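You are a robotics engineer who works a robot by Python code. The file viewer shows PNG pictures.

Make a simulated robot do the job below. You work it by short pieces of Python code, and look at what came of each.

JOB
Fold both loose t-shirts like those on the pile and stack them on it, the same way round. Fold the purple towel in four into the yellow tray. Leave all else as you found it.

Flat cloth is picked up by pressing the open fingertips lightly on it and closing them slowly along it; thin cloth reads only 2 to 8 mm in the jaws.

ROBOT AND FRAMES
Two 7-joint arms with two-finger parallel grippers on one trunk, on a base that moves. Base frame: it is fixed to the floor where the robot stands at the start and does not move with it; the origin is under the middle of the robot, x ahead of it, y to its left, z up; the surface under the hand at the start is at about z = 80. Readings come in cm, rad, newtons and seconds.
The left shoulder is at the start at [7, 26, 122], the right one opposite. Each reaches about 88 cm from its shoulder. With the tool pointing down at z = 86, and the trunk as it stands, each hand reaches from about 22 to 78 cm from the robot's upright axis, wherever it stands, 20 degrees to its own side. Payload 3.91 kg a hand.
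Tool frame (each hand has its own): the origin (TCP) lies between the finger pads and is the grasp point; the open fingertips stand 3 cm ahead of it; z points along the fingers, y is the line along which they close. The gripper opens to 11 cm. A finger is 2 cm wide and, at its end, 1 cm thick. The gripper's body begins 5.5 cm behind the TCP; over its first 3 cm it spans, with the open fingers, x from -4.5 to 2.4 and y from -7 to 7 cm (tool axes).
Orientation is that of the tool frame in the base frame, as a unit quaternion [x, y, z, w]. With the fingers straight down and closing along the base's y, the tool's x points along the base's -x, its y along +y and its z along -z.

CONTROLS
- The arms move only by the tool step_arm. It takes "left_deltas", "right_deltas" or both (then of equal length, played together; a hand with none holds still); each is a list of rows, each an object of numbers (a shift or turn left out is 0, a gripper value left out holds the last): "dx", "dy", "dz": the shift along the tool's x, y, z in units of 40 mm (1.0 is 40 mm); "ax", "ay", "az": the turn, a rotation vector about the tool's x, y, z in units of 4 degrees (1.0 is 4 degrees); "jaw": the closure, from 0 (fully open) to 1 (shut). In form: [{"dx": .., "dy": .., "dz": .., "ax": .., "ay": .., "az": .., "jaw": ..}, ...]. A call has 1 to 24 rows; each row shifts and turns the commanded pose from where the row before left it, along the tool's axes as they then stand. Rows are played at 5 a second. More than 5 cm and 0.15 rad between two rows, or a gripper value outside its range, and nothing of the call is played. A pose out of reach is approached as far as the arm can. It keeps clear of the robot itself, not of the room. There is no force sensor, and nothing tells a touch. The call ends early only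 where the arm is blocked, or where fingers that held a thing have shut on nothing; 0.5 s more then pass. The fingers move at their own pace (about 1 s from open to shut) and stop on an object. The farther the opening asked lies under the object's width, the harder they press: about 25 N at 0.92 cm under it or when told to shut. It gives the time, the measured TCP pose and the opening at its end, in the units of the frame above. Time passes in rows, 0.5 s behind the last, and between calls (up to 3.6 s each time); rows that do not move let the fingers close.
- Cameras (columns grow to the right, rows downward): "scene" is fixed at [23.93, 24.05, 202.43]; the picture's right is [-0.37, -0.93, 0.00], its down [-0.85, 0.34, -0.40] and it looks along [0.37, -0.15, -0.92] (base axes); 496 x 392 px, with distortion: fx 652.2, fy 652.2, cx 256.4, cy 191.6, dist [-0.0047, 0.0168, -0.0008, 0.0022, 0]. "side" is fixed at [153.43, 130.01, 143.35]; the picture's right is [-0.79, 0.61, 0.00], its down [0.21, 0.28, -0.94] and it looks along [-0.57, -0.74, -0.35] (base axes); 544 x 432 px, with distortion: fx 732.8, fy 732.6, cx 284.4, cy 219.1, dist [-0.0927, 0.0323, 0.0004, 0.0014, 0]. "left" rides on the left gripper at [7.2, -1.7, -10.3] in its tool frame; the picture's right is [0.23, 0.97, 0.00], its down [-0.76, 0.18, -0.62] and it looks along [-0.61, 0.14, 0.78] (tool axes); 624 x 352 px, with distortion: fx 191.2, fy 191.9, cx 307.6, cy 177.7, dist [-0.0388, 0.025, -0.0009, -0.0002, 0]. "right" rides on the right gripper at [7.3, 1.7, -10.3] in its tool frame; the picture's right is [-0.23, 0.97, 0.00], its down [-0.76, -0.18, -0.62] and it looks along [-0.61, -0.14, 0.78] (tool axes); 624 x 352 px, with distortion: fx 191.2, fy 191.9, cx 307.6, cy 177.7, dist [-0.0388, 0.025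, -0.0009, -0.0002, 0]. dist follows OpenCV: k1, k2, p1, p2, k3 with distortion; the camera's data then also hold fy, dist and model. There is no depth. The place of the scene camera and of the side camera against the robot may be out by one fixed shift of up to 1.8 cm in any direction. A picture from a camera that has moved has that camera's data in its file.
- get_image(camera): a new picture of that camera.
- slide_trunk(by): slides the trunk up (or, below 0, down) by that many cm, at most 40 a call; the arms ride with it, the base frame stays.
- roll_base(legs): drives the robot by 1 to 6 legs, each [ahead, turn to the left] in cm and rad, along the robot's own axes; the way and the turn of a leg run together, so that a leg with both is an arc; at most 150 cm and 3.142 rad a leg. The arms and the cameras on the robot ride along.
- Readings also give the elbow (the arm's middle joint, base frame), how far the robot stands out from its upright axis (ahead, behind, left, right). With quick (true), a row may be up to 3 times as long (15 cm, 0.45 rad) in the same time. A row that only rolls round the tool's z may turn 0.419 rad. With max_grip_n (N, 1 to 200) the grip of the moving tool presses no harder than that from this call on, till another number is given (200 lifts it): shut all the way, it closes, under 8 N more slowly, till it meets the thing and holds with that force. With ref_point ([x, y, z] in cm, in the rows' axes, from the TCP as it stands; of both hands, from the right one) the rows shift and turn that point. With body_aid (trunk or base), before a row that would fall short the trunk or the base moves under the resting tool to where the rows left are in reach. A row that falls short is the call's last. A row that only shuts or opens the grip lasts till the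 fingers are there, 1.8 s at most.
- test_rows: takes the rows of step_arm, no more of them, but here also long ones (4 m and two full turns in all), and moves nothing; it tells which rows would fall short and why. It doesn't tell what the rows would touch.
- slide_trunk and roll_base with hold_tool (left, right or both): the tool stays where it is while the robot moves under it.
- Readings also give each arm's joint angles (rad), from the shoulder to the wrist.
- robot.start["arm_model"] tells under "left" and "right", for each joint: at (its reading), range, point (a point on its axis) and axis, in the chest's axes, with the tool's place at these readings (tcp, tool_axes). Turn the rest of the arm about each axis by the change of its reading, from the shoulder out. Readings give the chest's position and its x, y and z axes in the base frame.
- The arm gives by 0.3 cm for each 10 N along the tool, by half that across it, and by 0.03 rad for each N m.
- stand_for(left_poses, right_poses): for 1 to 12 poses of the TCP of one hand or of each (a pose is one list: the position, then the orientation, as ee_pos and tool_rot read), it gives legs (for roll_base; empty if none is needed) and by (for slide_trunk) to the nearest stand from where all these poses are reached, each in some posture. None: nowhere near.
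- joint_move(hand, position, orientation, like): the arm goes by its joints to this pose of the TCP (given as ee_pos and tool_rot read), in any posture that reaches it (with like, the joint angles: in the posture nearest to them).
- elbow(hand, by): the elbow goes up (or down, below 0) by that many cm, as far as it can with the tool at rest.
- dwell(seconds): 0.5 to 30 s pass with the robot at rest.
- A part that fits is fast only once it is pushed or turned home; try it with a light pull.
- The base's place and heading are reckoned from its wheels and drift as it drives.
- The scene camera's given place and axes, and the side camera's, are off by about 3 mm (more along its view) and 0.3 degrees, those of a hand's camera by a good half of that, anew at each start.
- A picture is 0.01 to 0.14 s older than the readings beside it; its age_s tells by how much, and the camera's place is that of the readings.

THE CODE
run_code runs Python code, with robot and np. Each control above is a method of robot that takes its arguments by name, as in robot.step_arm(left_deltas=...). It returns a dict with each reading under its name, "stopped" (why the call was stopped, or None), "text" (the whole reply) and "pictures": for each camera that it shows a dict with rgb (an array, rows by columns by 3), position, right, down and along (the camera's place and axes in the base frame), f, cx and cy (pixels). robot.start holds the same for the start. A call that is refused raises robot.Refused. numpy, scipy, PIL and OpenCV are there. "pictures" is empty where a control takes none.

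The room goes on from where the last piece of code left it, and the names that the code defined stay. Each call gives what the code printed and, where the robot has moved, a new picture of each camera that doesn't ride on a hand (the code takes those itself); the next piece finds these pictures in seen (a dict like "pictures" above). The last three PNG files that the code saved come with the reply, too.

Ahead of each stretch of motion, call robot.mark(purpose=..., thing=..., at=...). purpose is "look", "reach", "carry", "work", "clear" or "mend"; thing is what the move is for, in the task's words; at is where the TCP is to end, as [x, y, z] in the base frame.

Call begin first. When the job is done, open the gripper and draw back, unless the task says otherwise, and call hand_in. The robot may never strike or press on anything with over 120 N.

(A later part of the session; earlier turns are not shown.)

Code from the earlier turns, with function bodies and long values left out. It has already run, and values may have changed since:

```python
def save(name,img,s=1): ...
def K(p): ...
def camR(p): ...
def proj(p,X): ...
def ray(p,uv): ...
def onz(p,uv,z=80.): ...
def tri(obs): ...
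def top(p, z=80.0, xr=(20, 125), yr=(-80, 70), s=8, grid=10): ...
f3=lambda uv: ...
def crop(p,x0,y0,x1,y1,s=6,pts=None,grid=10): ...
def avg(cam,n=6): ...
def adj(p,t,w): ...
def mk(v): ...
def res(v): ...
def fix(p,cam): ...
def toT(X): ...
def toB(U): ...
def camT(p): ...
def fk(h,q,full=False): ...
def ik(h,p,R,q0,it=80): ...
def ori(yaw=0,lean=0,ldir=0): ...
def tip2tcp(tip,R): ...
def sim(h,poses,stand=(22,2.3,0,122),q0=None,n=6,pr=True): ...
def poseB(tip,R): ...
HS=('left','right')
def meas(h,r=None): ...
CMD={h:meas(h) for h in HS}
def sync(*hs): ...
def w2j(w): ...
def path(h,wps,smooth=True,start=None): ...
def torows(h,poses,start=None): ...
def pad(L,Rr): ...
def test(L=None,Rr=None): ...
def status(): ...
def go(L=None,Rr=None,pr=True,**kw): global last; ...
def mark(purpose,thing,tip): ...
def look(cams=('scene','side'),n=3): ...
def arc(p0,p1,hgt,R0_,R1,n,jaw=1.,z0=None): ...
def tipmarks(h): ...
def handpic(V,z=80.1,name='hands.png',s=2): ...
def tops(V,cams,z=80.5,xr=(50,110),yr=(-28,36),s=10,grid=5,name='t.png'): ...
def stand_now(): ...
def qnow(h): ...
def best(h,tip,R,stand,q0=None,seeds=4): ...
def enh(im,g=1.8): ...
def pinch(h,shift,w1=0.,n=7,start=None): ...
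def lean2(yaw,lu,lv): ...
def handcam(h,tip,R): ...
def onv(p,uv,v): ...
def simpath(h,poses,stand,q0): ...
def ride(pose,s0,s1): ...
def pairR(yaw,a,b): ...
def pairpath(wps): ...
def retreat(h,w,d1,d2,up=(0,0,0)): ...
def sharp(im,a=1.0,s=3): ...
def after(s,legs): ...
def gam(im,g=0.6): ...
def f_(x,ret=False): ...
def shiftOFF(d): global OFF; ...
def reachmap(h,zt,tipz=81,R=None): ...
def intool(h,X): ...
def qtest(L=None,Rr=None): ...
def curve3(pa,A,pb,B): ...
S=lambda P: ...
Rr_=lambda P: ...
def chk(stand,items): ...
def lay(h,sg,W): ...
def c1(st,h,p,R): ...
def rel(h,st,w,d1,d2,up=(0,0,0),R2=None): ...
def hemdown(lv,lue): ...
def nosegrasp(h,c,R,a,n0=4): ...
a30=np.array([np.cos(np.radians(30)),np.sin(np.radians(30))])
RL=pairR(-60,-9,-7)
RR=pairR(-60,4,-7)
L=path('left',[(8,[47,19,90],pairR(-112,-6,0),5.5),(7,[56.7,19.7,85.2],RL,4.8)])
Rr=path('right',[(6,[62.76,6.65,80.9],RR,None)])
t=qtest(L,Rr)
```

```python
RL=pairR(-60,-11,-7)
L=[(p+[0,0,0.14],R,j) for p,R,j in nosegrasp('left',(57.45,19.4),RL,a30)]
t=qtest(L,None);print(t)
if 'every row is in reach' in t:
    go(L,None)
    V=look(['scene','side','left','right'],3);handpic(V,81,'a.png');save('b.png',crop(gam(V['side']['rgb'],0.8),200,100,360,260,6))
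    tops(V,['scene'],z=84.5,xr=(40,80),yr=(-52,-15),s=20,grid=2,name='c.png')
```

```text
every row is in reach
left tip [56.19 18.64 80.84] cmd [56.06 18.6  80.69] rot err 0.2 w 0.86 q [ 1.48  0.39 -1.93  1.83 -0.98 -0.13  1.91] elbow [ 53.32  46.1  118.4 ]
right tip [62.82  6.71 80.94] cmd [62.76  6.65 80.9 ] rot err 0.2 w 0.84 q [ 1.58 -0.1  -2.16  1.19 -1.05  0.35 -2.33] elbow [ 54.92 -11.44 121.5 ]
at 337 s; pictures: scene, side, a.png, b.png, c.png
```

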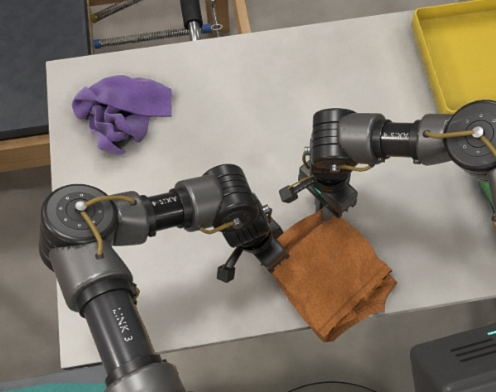

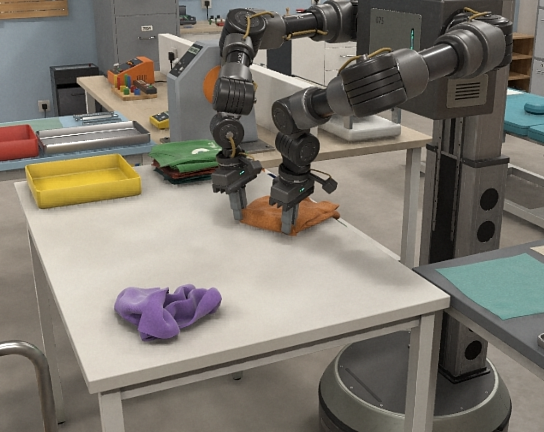

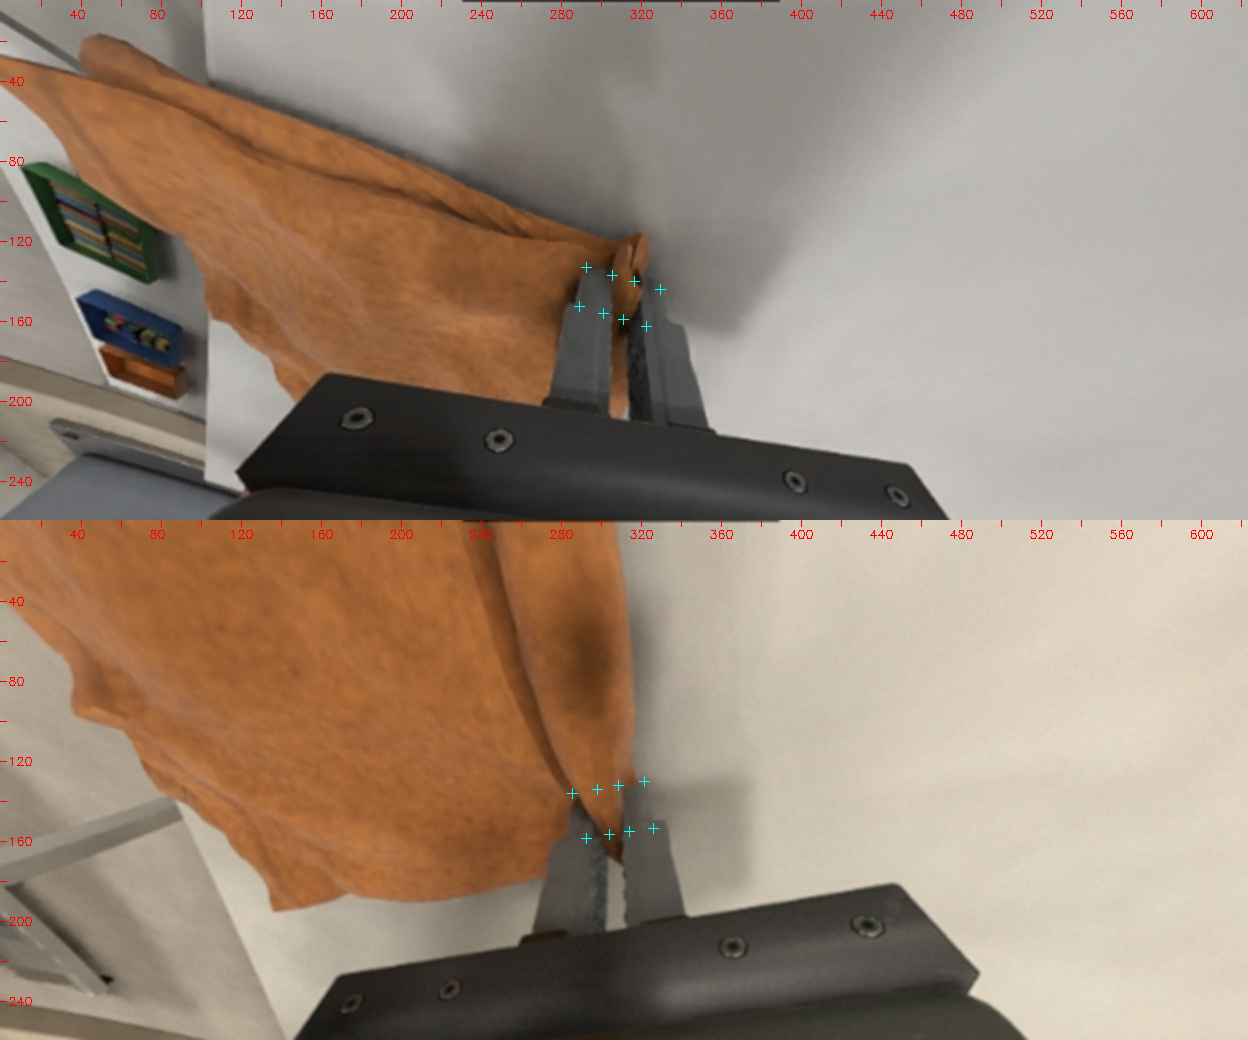

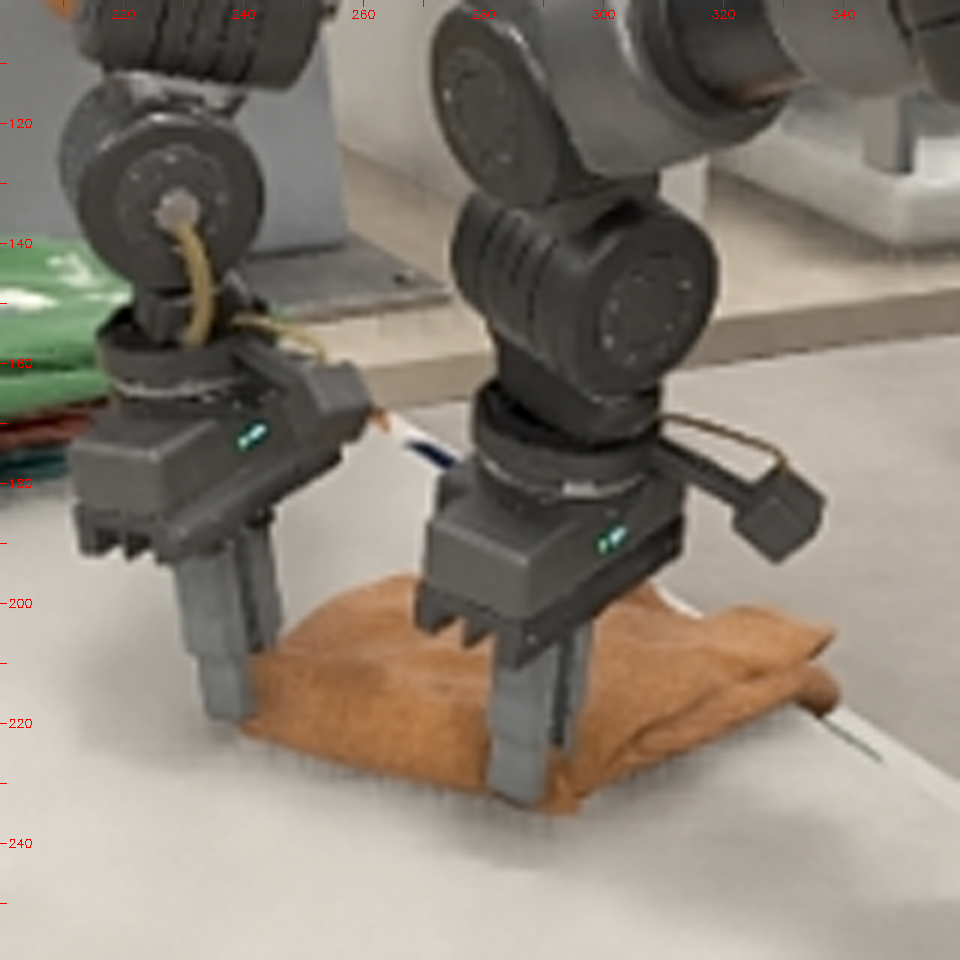

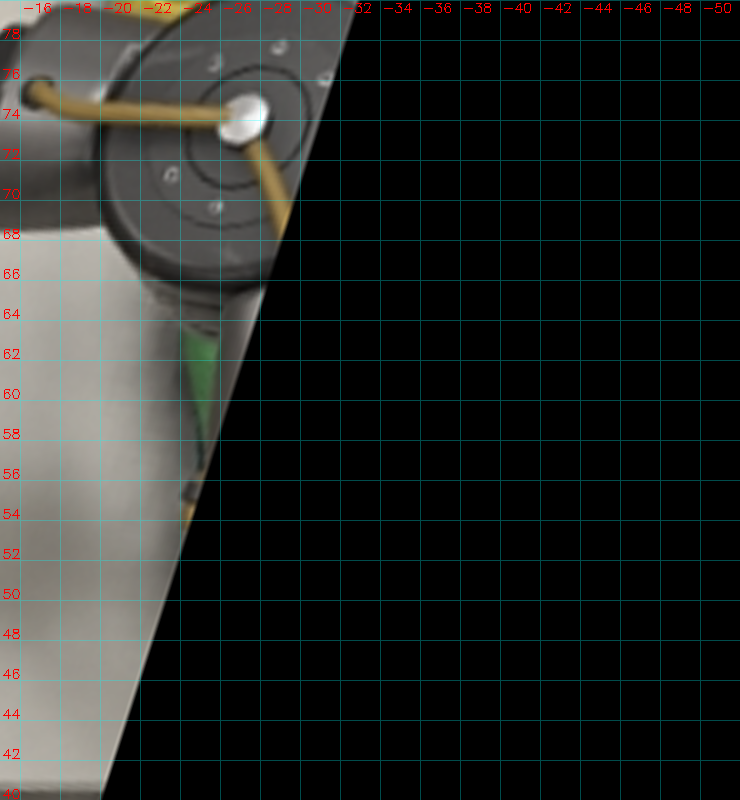

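```python
s0=stand_now();s1=(s0[0],s0[1],-38.,s0[3])
for row in ((74.5,-35.2,106,-90,13.7,-16,-1,33),(72,-35.2,110.5,-90,13.7,-16,-1,32),(63,-35.2,103.4,-90,13.7,-16,-1,33),(56,-35.2,98,-90,13.7,-17,-2,35),(50,-35.2,88.3,-90,13.7,-19.5,-4.5,40),(50,-35.2,88.3,-90,13.7,-17,-2,40)):
    Lp,Rp=pairpath([(0,)+row,(1,)+row]);print(row,c1(s1,'left',*Lp[0][:2]),c1(s1,'right',*Rp[0][:2]))
W=[(0,59.41,12.62,80.8,-60.7,13.7,-11,4,-7),(4,60.8,13,85,-60,13.7,-11,4,-5),(5,65.5,13.2,95,-58,13.7,-12,3,2),(6,72,13,104.5,-56,13.7,-14,1,12),(8,81,12.5,111,-52,13.7,-16,-1,26)]
L,Rr=pairpath(W);print(test(L,Rr)['text'][:0])
```

```text
(74.5, -35.2, 106, -90, 13.7, -16, -1, 33) 0.0 0.0
(72, -35.2, 110.5, -90, 13.7, -16, -1, 32) 0.0 0.0
(63, -35.2, 103.4, -90, 13.7, -16, -1, 33) 0.0 0.0
(56, -35.2, 98, -90, 13.7, -17, -2, 35) 0.0 0.0
(50, -35.2, 88.3, -90, 13.7, -19.5, -4.5, 40) 0.6 0.0
(50, -35.2, 88.3, -90, 13.7, -17, -2, 40) 0.9 0.0
left rows 23 max step [2.39 0.04]
right rows 23 max step [2.43 0.04]
every row is in reach
at 337 s; pictures: scene, side
```

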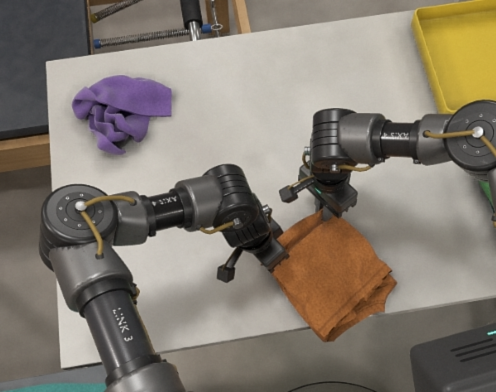

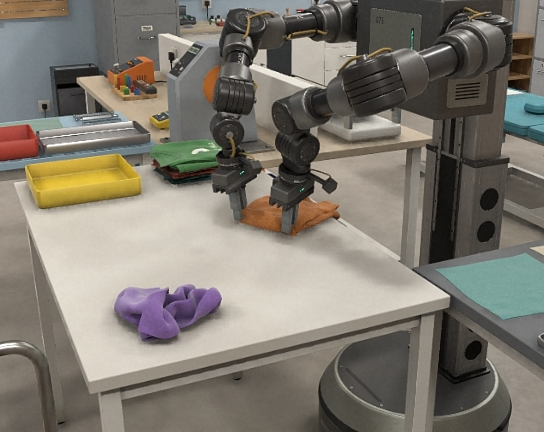

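```python
mark('carry','orange t-shirt',[50,-28.4,88.3]);go(L,Rr)
V=look(['scene','side','left','right'],3);handpic(V,81,'a.png');save('b.png',crop(gam(V['side']['rgb'],0.8),90,20,290,240,5))
s0=stand_now()
for hd in (-38,-40,-42):
    s1=(s0[0],s0[1],hd,s0[3])
    st={h:ride(CMD[h],s0,s1) for h in HS};c=(st['left'][0]+st['right'][0])/2
    W=[(0,c[0],c[1],c[2],-52+hd,13.7,-16,-1,26),(5,74.5,-35.2,110.5,-90,13.7,-16,-1,33),(4,76,-35.2,106,-90,13.7,-16,-1,33),(3,68.7,-35.2,106,-90,13.7,-16,-1,33),(3,63,-35.2,103.4,-90,13.7,-16,-1,33),(4,56,-35.2,98,-90,13.7,-17,-2,35),(4,51.6,-35.2,92,-90,13.7,-18,-3,37),(4,50,-35.2,88.3,-90,13.7,-19.5,-4.5,40)]
    Lp,Rp=pairpath(W)
    e,el,q=simpath('left',Lp,s1,qnow('left'));e2,el2,q2=simpath('right',Rp,s1,qnow('right'))
    print(hd,np.round(c,1),'errL',e.max().round(2),'errR',e2.max().round(2),'right elbow',np.round(el2[::5]).tolist(),np.round(el2[-1]))
```

```text
left tip [ 76.85  17.92 110.91] cmd [ 76.78  17.9  111.  ] rot err 0.2 w 0.8 q [ 2.11  0.11 -1.99  1.47 -1.21  0.04  2.01] elbow [ 50.76  35.63 140.5 ]
right tip [ 85.34   7.11 111.07] cmd [ 85.22   7.1  111.  ] rot err 0.4 w 0.8 q [ 1.99 -0.09 -2.18  0.77 -0.9   0.59 -2.68] elbow [ 52.43 -11.77 135.7 ]
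-38 [ 68.1 -31.9 111. ] errL 0.64 errR 1.72 right elbow [[31.0, -32.0, 135.0], [35.0, -28.0, 126.0], [32.0, -34.0, 130.0], [22.0, -46.0, 130.0], [15.0, -50.0, 125.0], [12.0, -52.0, 120.0]] [ 12. -52. 120.]
-40 [ 66.7 -33.9 111. ] errL 0.35 errR 2.66 right elbow [[30.0, -32.0, 135.0], [35.0, -27.0, 125.0], [31.0, -33.0, 131.0], [23.0, -42.0, 135.0], [18.0, -46.0, 133.0], [16.0, -49.0, 128.0]] [ 16. -49. 127.]
-42 [ 65.1 -35.9 111. ] errL 0.07 errR 3.55 right elbow [[29.0, -33.0, 134.0], [34.0, -27.0, 125.0], [31.0, -31.0, 129.0], [22.0, -41.0, 135.0], [18.0, -46.0, 133.0], [16.0, -48.0, 128.0]] [ 16. -48. 128.]
at 343 s; pictures: scene, side, a.png, b.png
```

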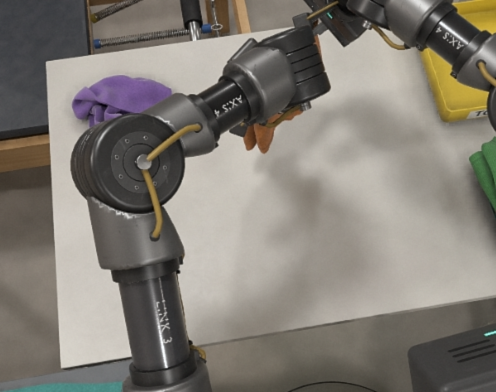

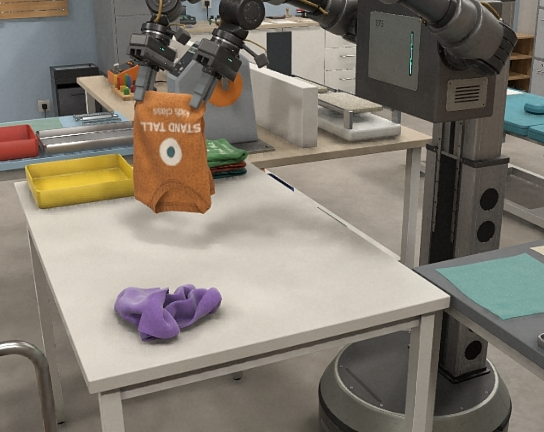

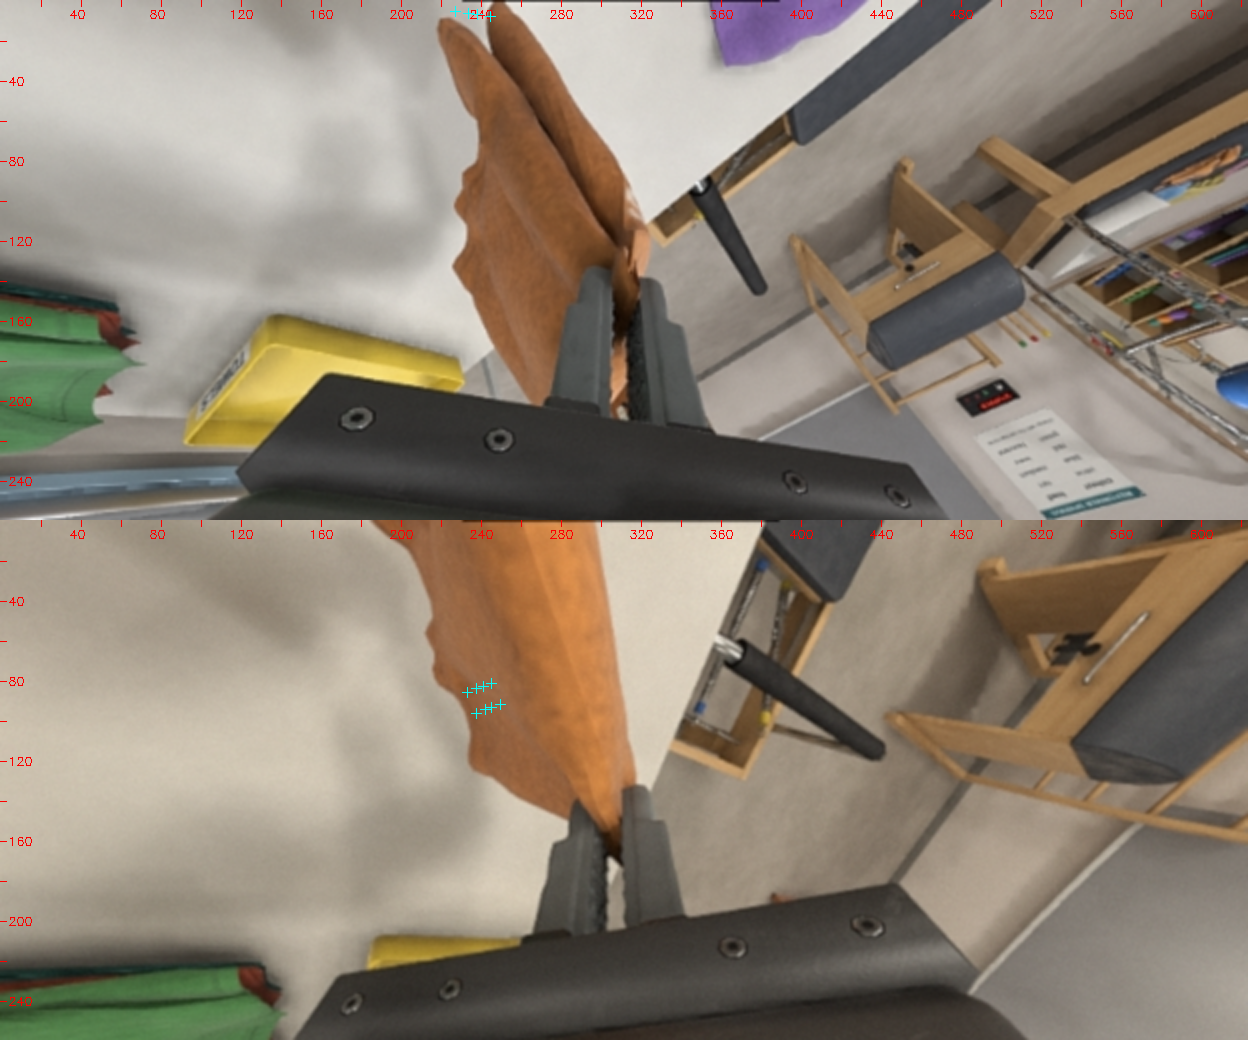

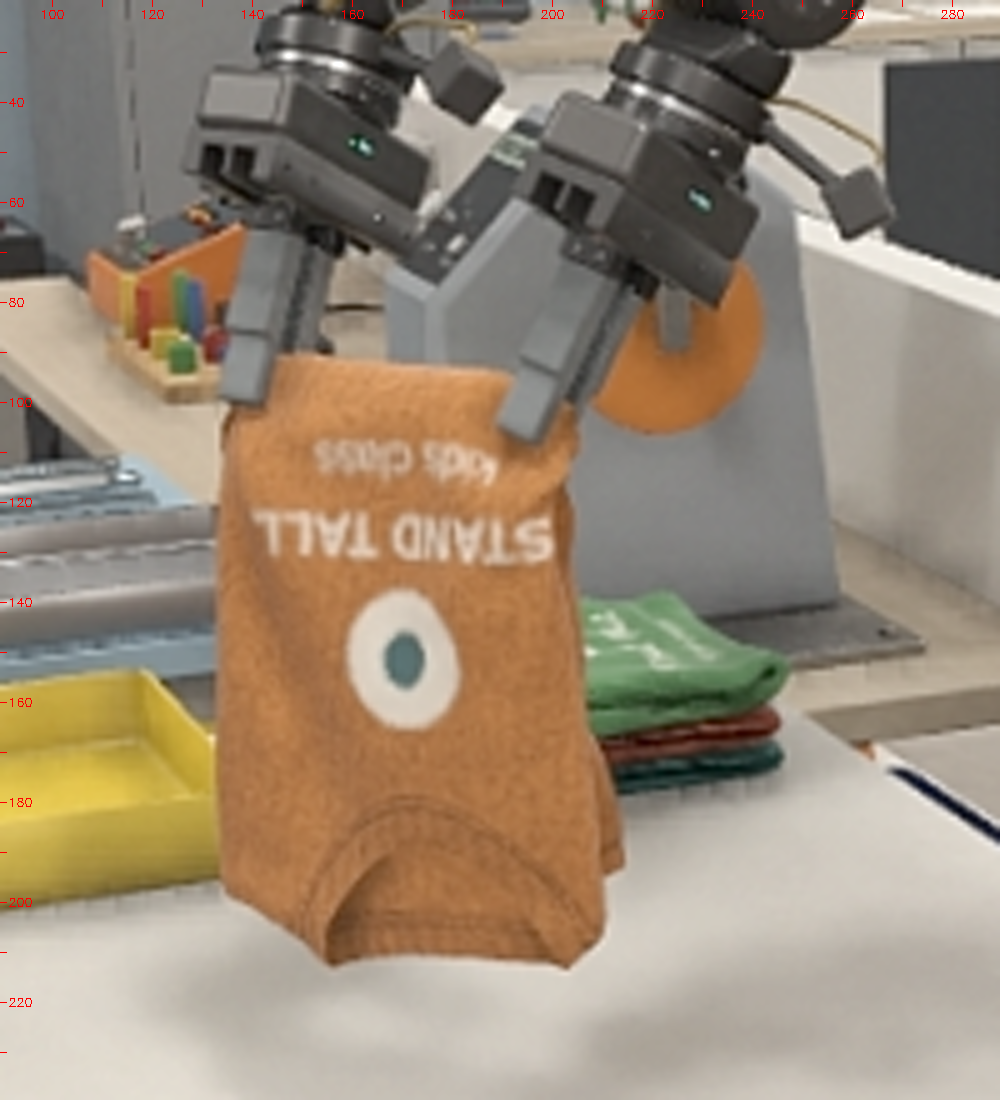

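```python
c=(CMD['left'][0]+CMD['right'][0])/2;an=np.array([np.cos(np.radians(38)),np.sin(np.radians(38)),0]);bn=np.array([-an[1],an[0],0])
for nm,ob in (('hem left',[('side',(214,192)),('scene',(246,149)),('left',(221,10))]),('shoulder left',[('side',(209,204)),('scene',(264,152)),('left',(247,1))])):
    X,r=tri([(V[k],uv) for k,uv in ob]);d=X-c;print(nm,np.round([d@an,d@bn,d[2]],1),r)
for uv in ((203,213),(156,213),(135,197),(170,151)):
    p=V['side'];d=ray(p,uv)[0];out=[]
    for off in (-2,0,2):
        t=(off-(p['position']-c)@an)/(d@an);X=p['position']+d*t-c;out.append(np.round([X@an,X@bn,X[2]],1))
    print(uv,out)
last=robot.roll_base(legs=[[0,np.radians(-39)]]);print(last['stopped']);sync();status();print(np.round(stand_now(),1))
V=look(['scene','side','left','right'],4);save('a.png',np.vstack([V['left']['rgb'],V['right']['rgb']]),1.8);save('b.png',crop(gam(V['side']['rgb'],0.8),90,0,290,200,5))
tops(V,['left','right'],z=85.8,xr=(40,85),yr=(-55,-15),s=18,grid=2,name='c.png')
```

```text
hem left [ -2.1   9.6 -18.4] [0.31 1.67 1.73]
shoulder left [ -1.5   8.4 -21.4] [0.06 1.41 1.43]
(203, 213) [array([ -2. ,   6.3, -23.9]), array([  0. ,   7.7, -23. ]), array([  2. ,   9. , -22.2])]
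(156, 213) [array([ -2. ,  -6.4, -26.1]), array([  0. ,  -4.9, -25.1]), array([  2. ,  -3.3, -24.2])]
(135, 197) [array([ -2. , -12.1, -23.1]), array([ -0. , -10.5, -22.2]), array([  2. ,  -8.8, -21.4])]
(170, 151) [array([ -2. ,  -1.6, -10.9]), array([  0. ,  -0.1, -10.3]), array([ 2. ,  1.3, -9.6])]
None
left tip [ 67.78 -25.92 110.92] cmd [ 67.78 -25.92 110.92] rot err 0.0 w 0.8 q [ 2.11  0.11 -1.99  1.47 -1.21  0.03  2.02] elbow [ 59.     4.36 140.5 ]
right tip [ 67.57 -39.64 111.07] cmd [ 67.57 -39.64 111.07] rot err 0.0 w 0.8 q [ 1.99 -0.09 -2.17  0.77 -0.9   0.59 -2.68] elbow [ 30.55 -33.75 135.8 ]
[ 10.1   9.  -38.9 122.1]
at 347 s; pictures: scene, side, a.png, b.png, c.png
```

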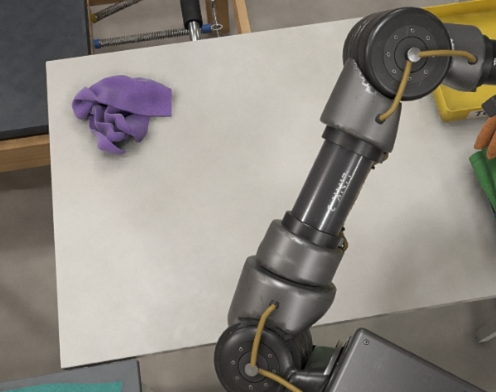

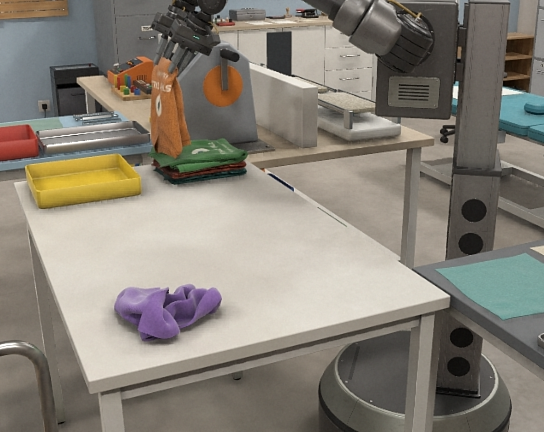

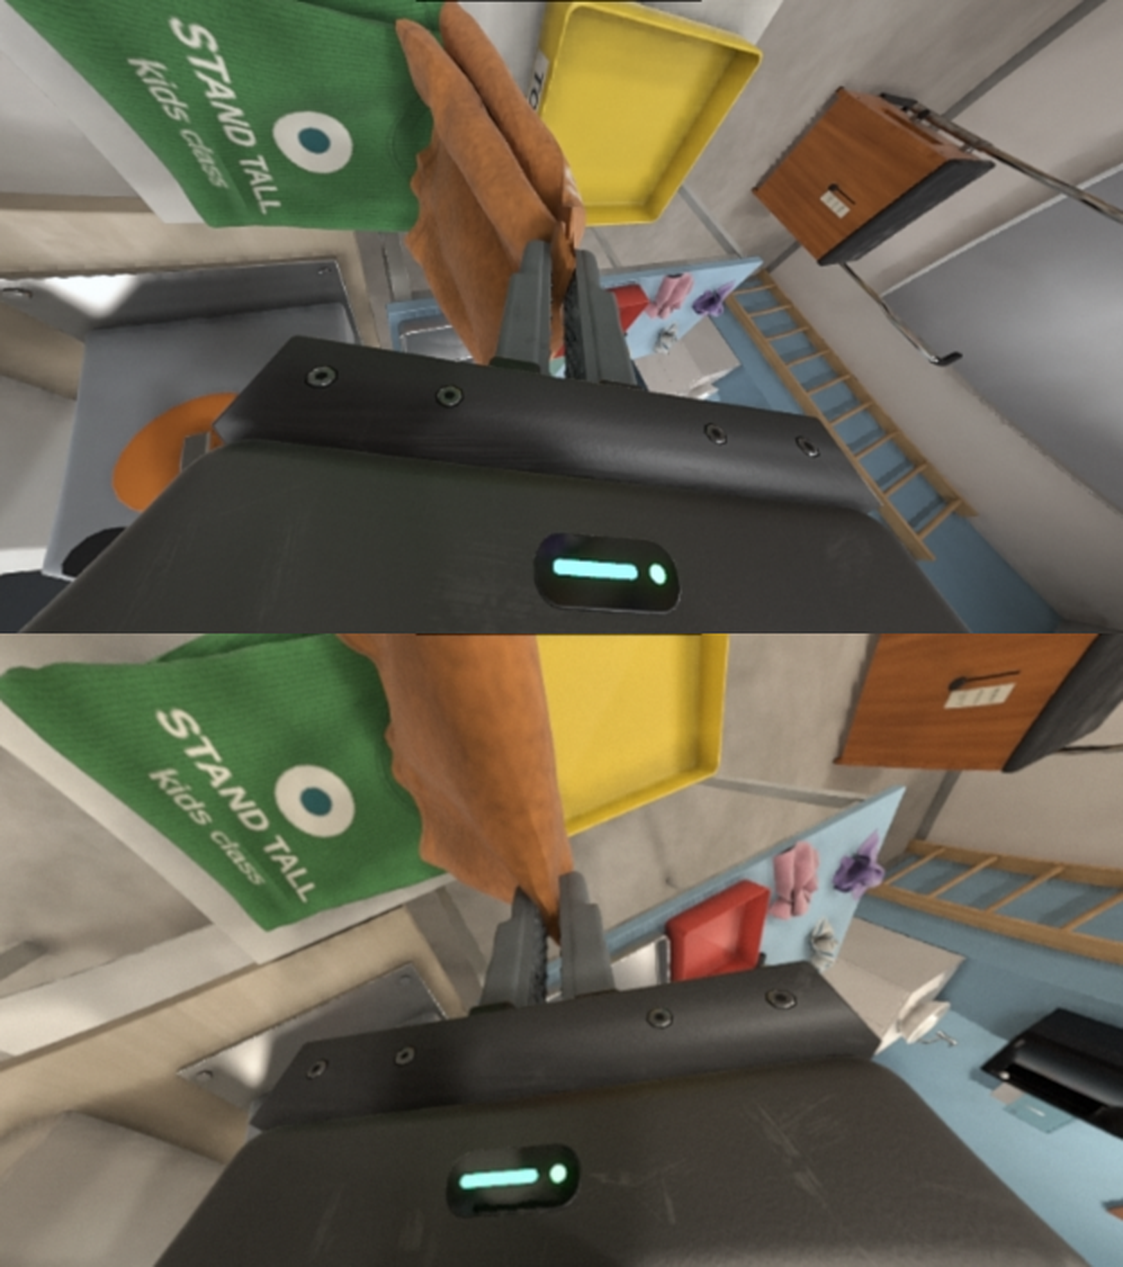

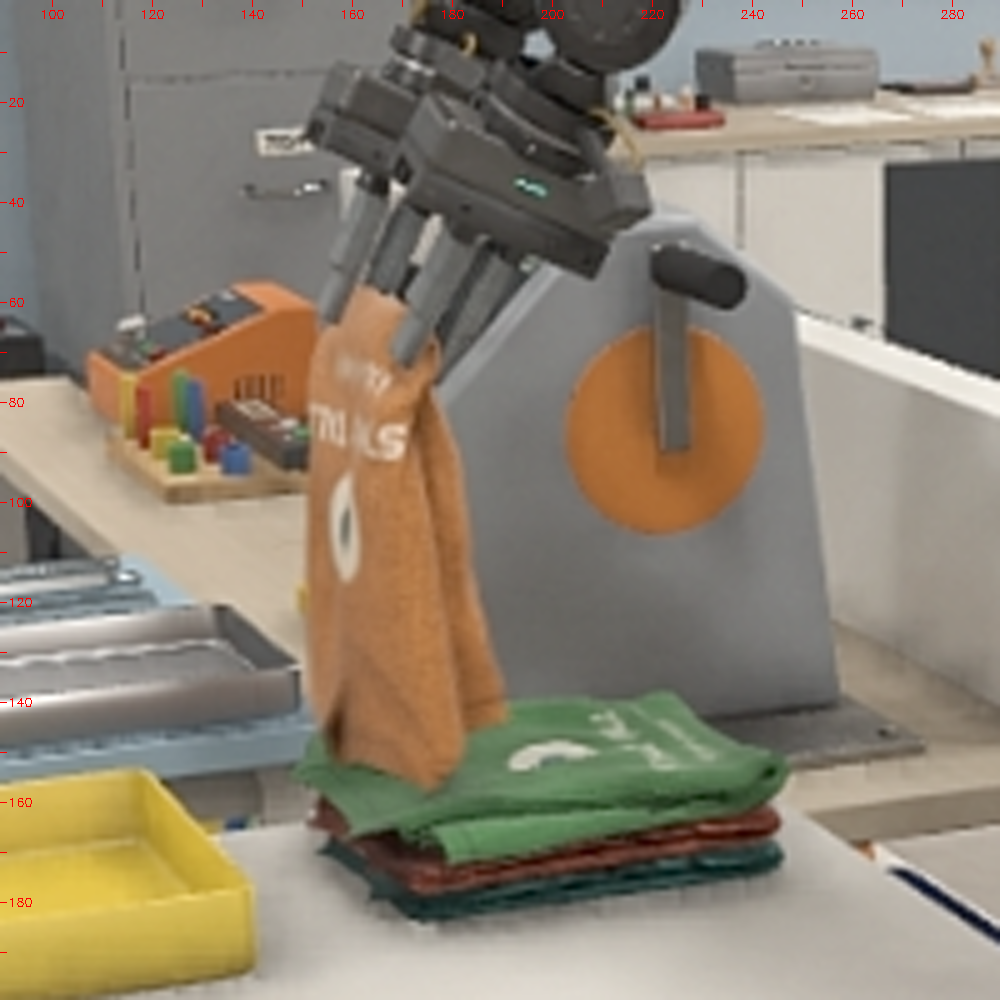

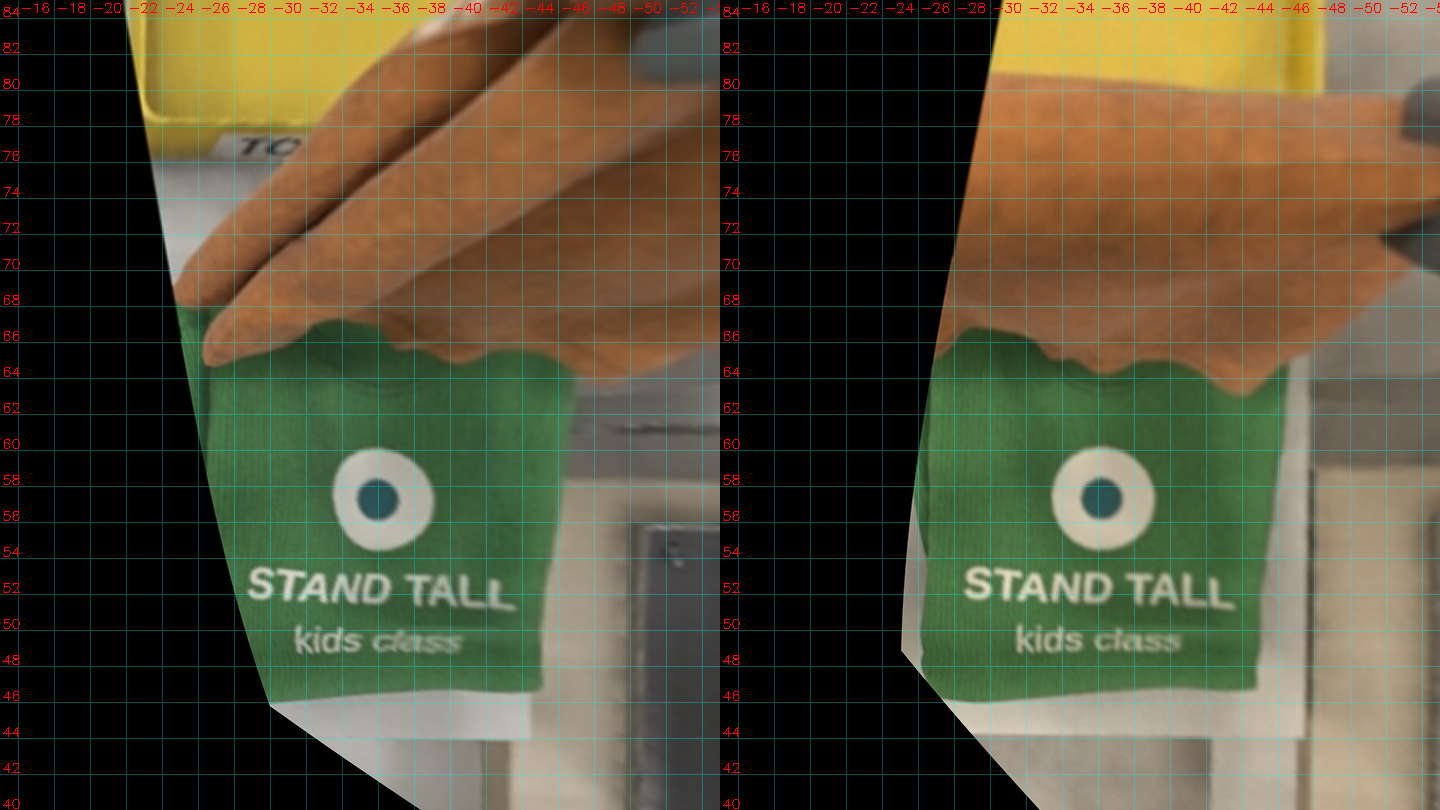

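```python
c=(CMD['left'][0]+CMD['right'][0])/2;dd=CMD['left'][0]-CMD['right'][0];y0=np.degrees(np.arctan2(-dd[1],-dd[0]));print(c,y0)
s1=stand_now()
def pilelay(uf,b):
    return [(0,c[0],c[1],c[2],y0,13.7,-16,-1,26),(6,uf-1,-35.2,110.6,-90,13.7,-16,-1,b-2),(4,uf,-35.3,106.4,-90,13.7,-16,-1,b),(3,68.7,-35.3,105.7,-90,13.7,-16,-1,b-2),(3,63,-35.3,103,-90,13.7,-16,-1,34),(4,56.2,-35.3,97.7,-90,13.7,-17,-2,35),(4,51.9,-35.3,92,-90,13.7,-18.5,-3.5,37),(4,50.3,-35.3,88.3,-90,13.7,-20,-5,39)]
for uf,b in ((75,35),(75,38),(74.5,36)):
    L,Rr=pairpath(pilelay(uf,b));print(uf,b);o=test(L,Rr)
e,el,q=simpath('right',Rr,s1,qnow('right'));print(np.round(el[::3]).tolist())
```

```text
[ 67.67 -32.78 111.  ] -90.89887740733883
75 35
left rows 28 max step [2.55 0.03]
right rows 28 max step [2.55 0.02]
every row is in reach
75 38
left rows 28 max step [2.56 0.04]
right rows 28 max step [2.56 0.04]
every row is in reach
74.5 36
left rows 28 max step [2.35 0.03]
right rows 28 max step [2.35 0.03]
every row is in reach
[[31.0, -33.0, 135.0], [33.0, -30.0, 131.0], [34.0, -29.0, 129.0], [34.0, -30.0, 127.0], [28.0, -38.0, 131.0], [23.0, -44.0, 130.0], [19.0, -48.0, 128.0], [16.0, -50.0, 126.0], [14.0, -51.0, 123.0], [13.0, -51.0, 121.0]]
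at 347 s; pictures: scene, side
```

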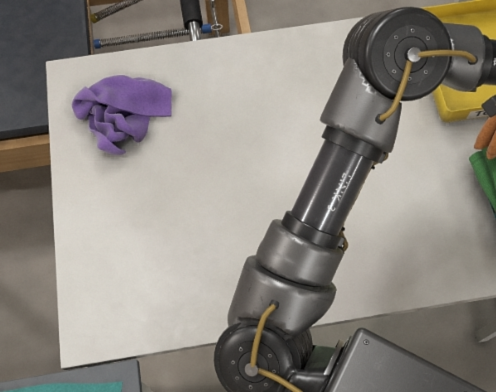

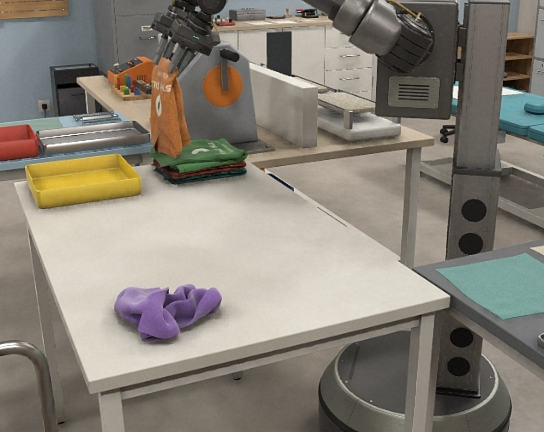

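```python
L,Rr=pairpath(pilelay(75,36))
go(L[:16],Rr[:16])
V=look(['side','left','right'],4);save('a.png',np.vstack([V['left']['rgb'],V['right']['rgb']]),1.8);save('b.png',crop(gam(V['side']['rgb'],0.8),120,70,270,200,8))
```

```text
left tip [ 63.01 -28.5  103.  ] cmd [ 63.   -28.45 103.  ] rot err 0.2 w 0.8 q [ 1.98 -0.07 -2.03  1.52 -1.27 -0.2   2.26] elbow [ 56.08  -2.09 135.8 ]
right tip [ 63.01 -42.13 102.96] cmd [ 63.   -42.15 103.  ] rot err 0.3 w 0.78 q [ 1.92  0.23 -2.12  1.3  -0.66  0.15 -2.59] elbow [ 23.74 -43.49 133.2 ]
at 351 s; pictures: scene, side, a.png, b.png
```

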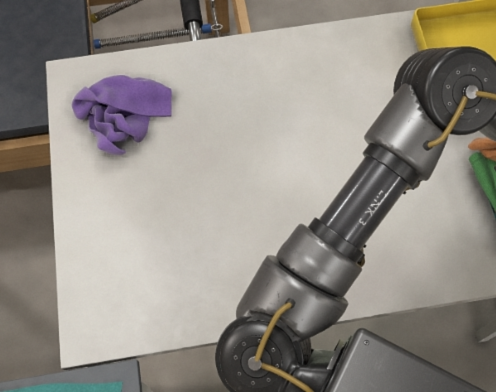

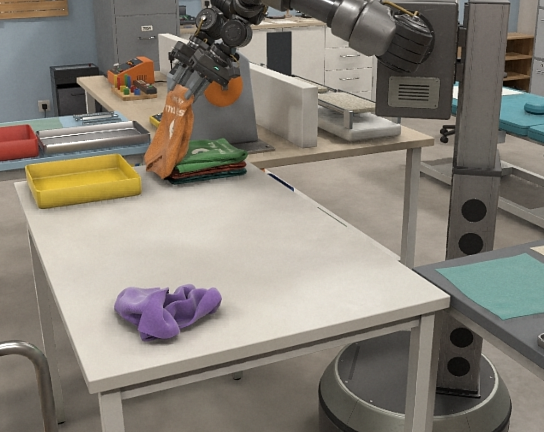

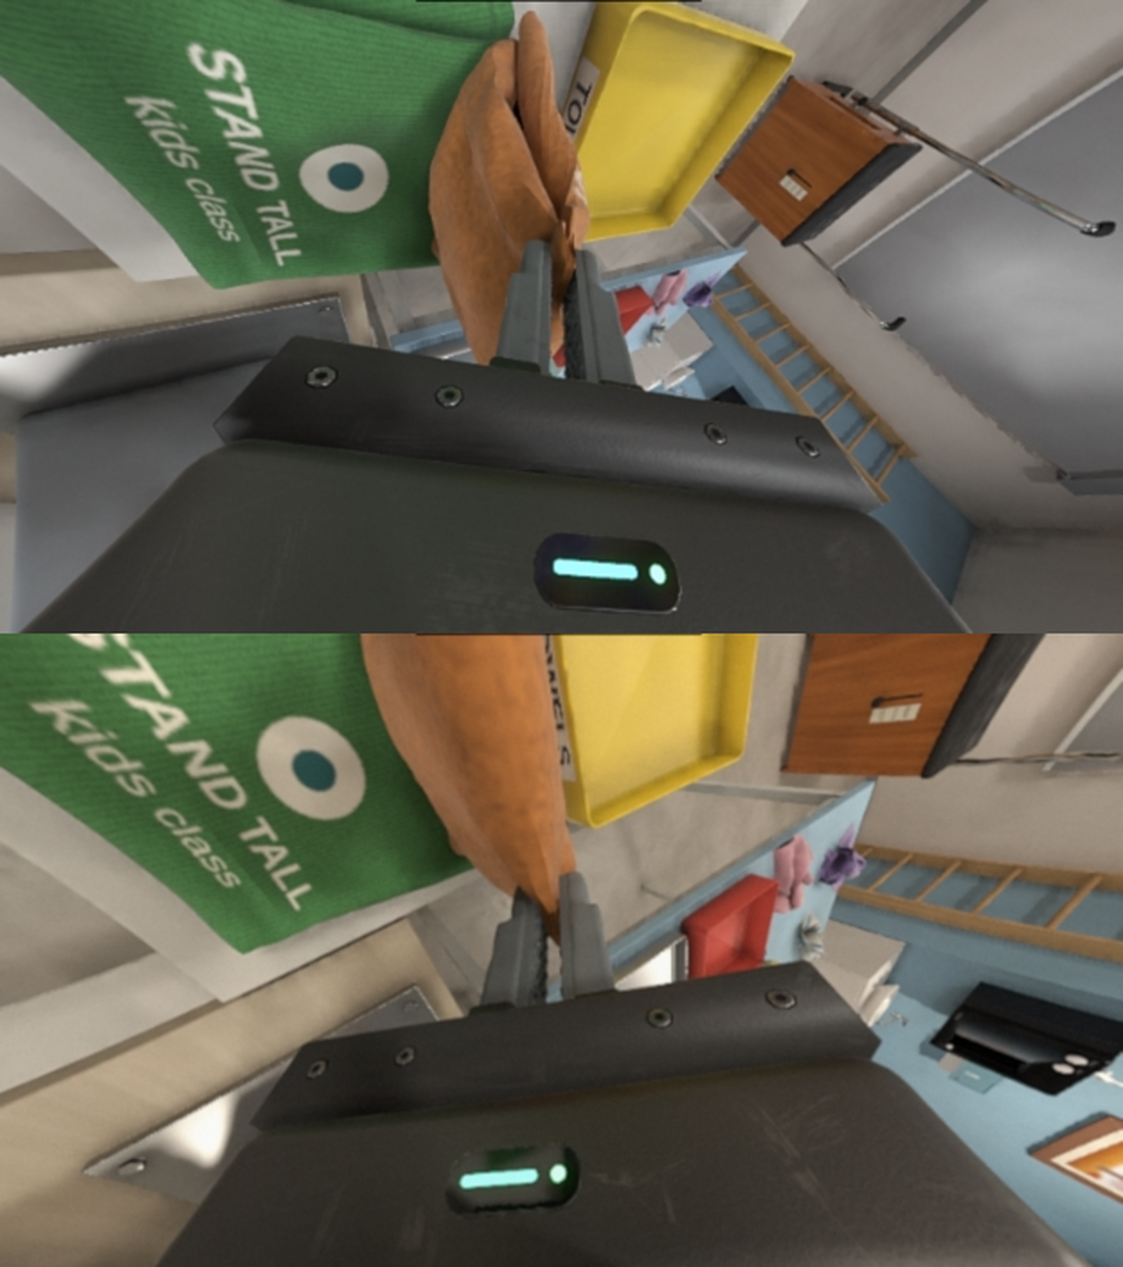

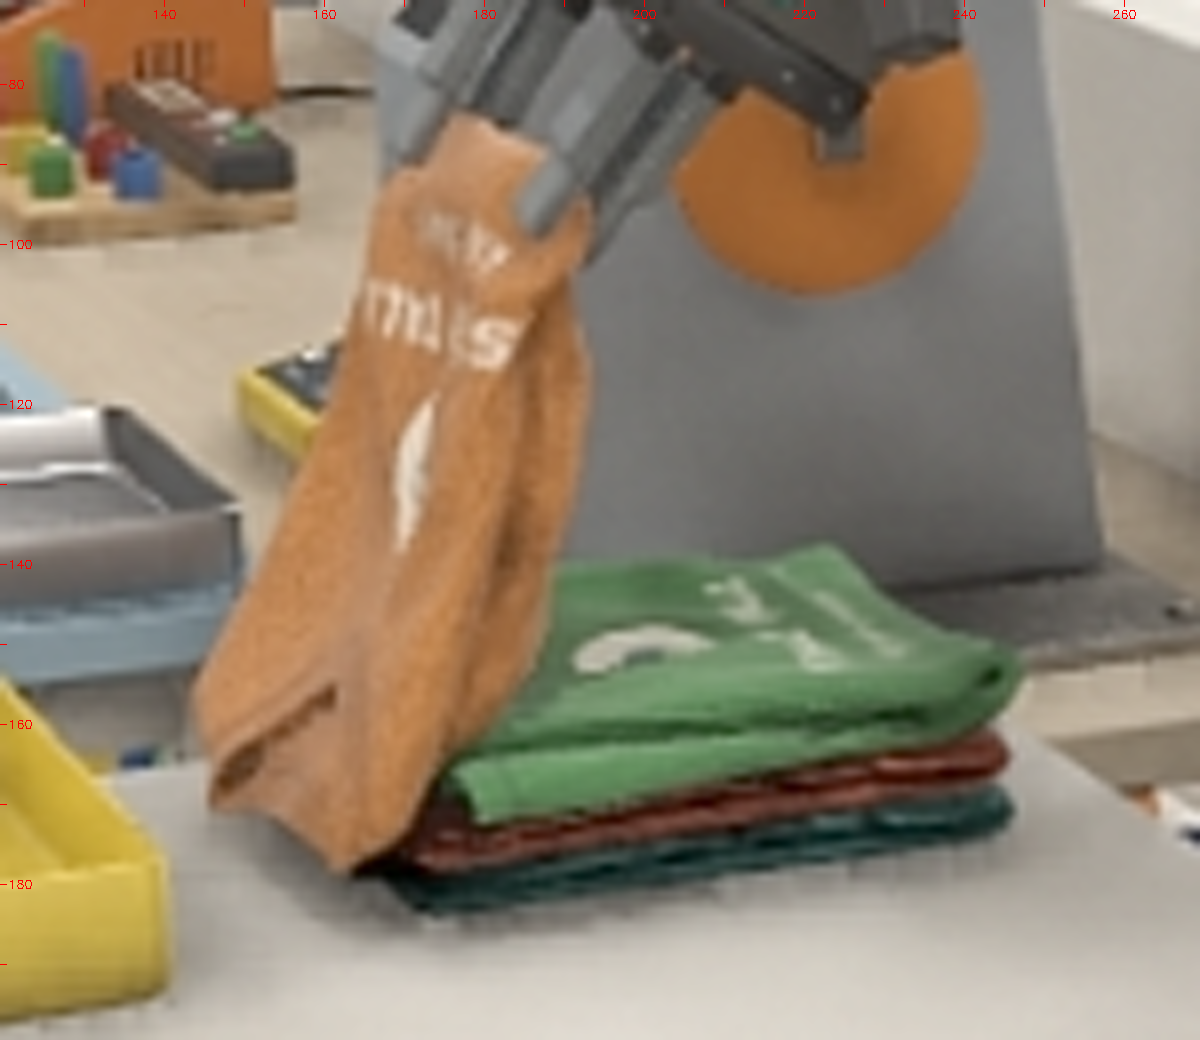

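```python
go(L[16:],Rr[16:])
V=look(['side','left','right'],4);save('a.png',np.vstack([V['left']['rgb'],V['right']['rgb']]),1.8);save('b.png',crop(gam(V['side']['rgb'],0.8),130,90,290,200,8))
tops(V,['left','right'],z=88,xr=(40,85),yr=(-55,-15),s=18,grid=2,name='c.png')
```

```text
left tip [ 50.22 -28.46  88.33] cmd [ 50.3  -28.45  88.3 ] rot err 0.2 w 0.8 q [ 1.72 -0.41 -2.19  1.58 -1.37 -0.49  2.77] elbow [ 47.45 -10.49 125.1 ]
right tip [ 50.24 -42.23  88.23] cmd [ 50.3  -42.15  88.3 ] rot err 0.4 w 0.78 q [ 1.7   0.53 -2.22  1.79 -0.41 -0.41 -2.72] elbow [ 15.2  -50.84 124.7 ]
at 357 s; pictures: scene, side, a.png, b.png, c.png
```

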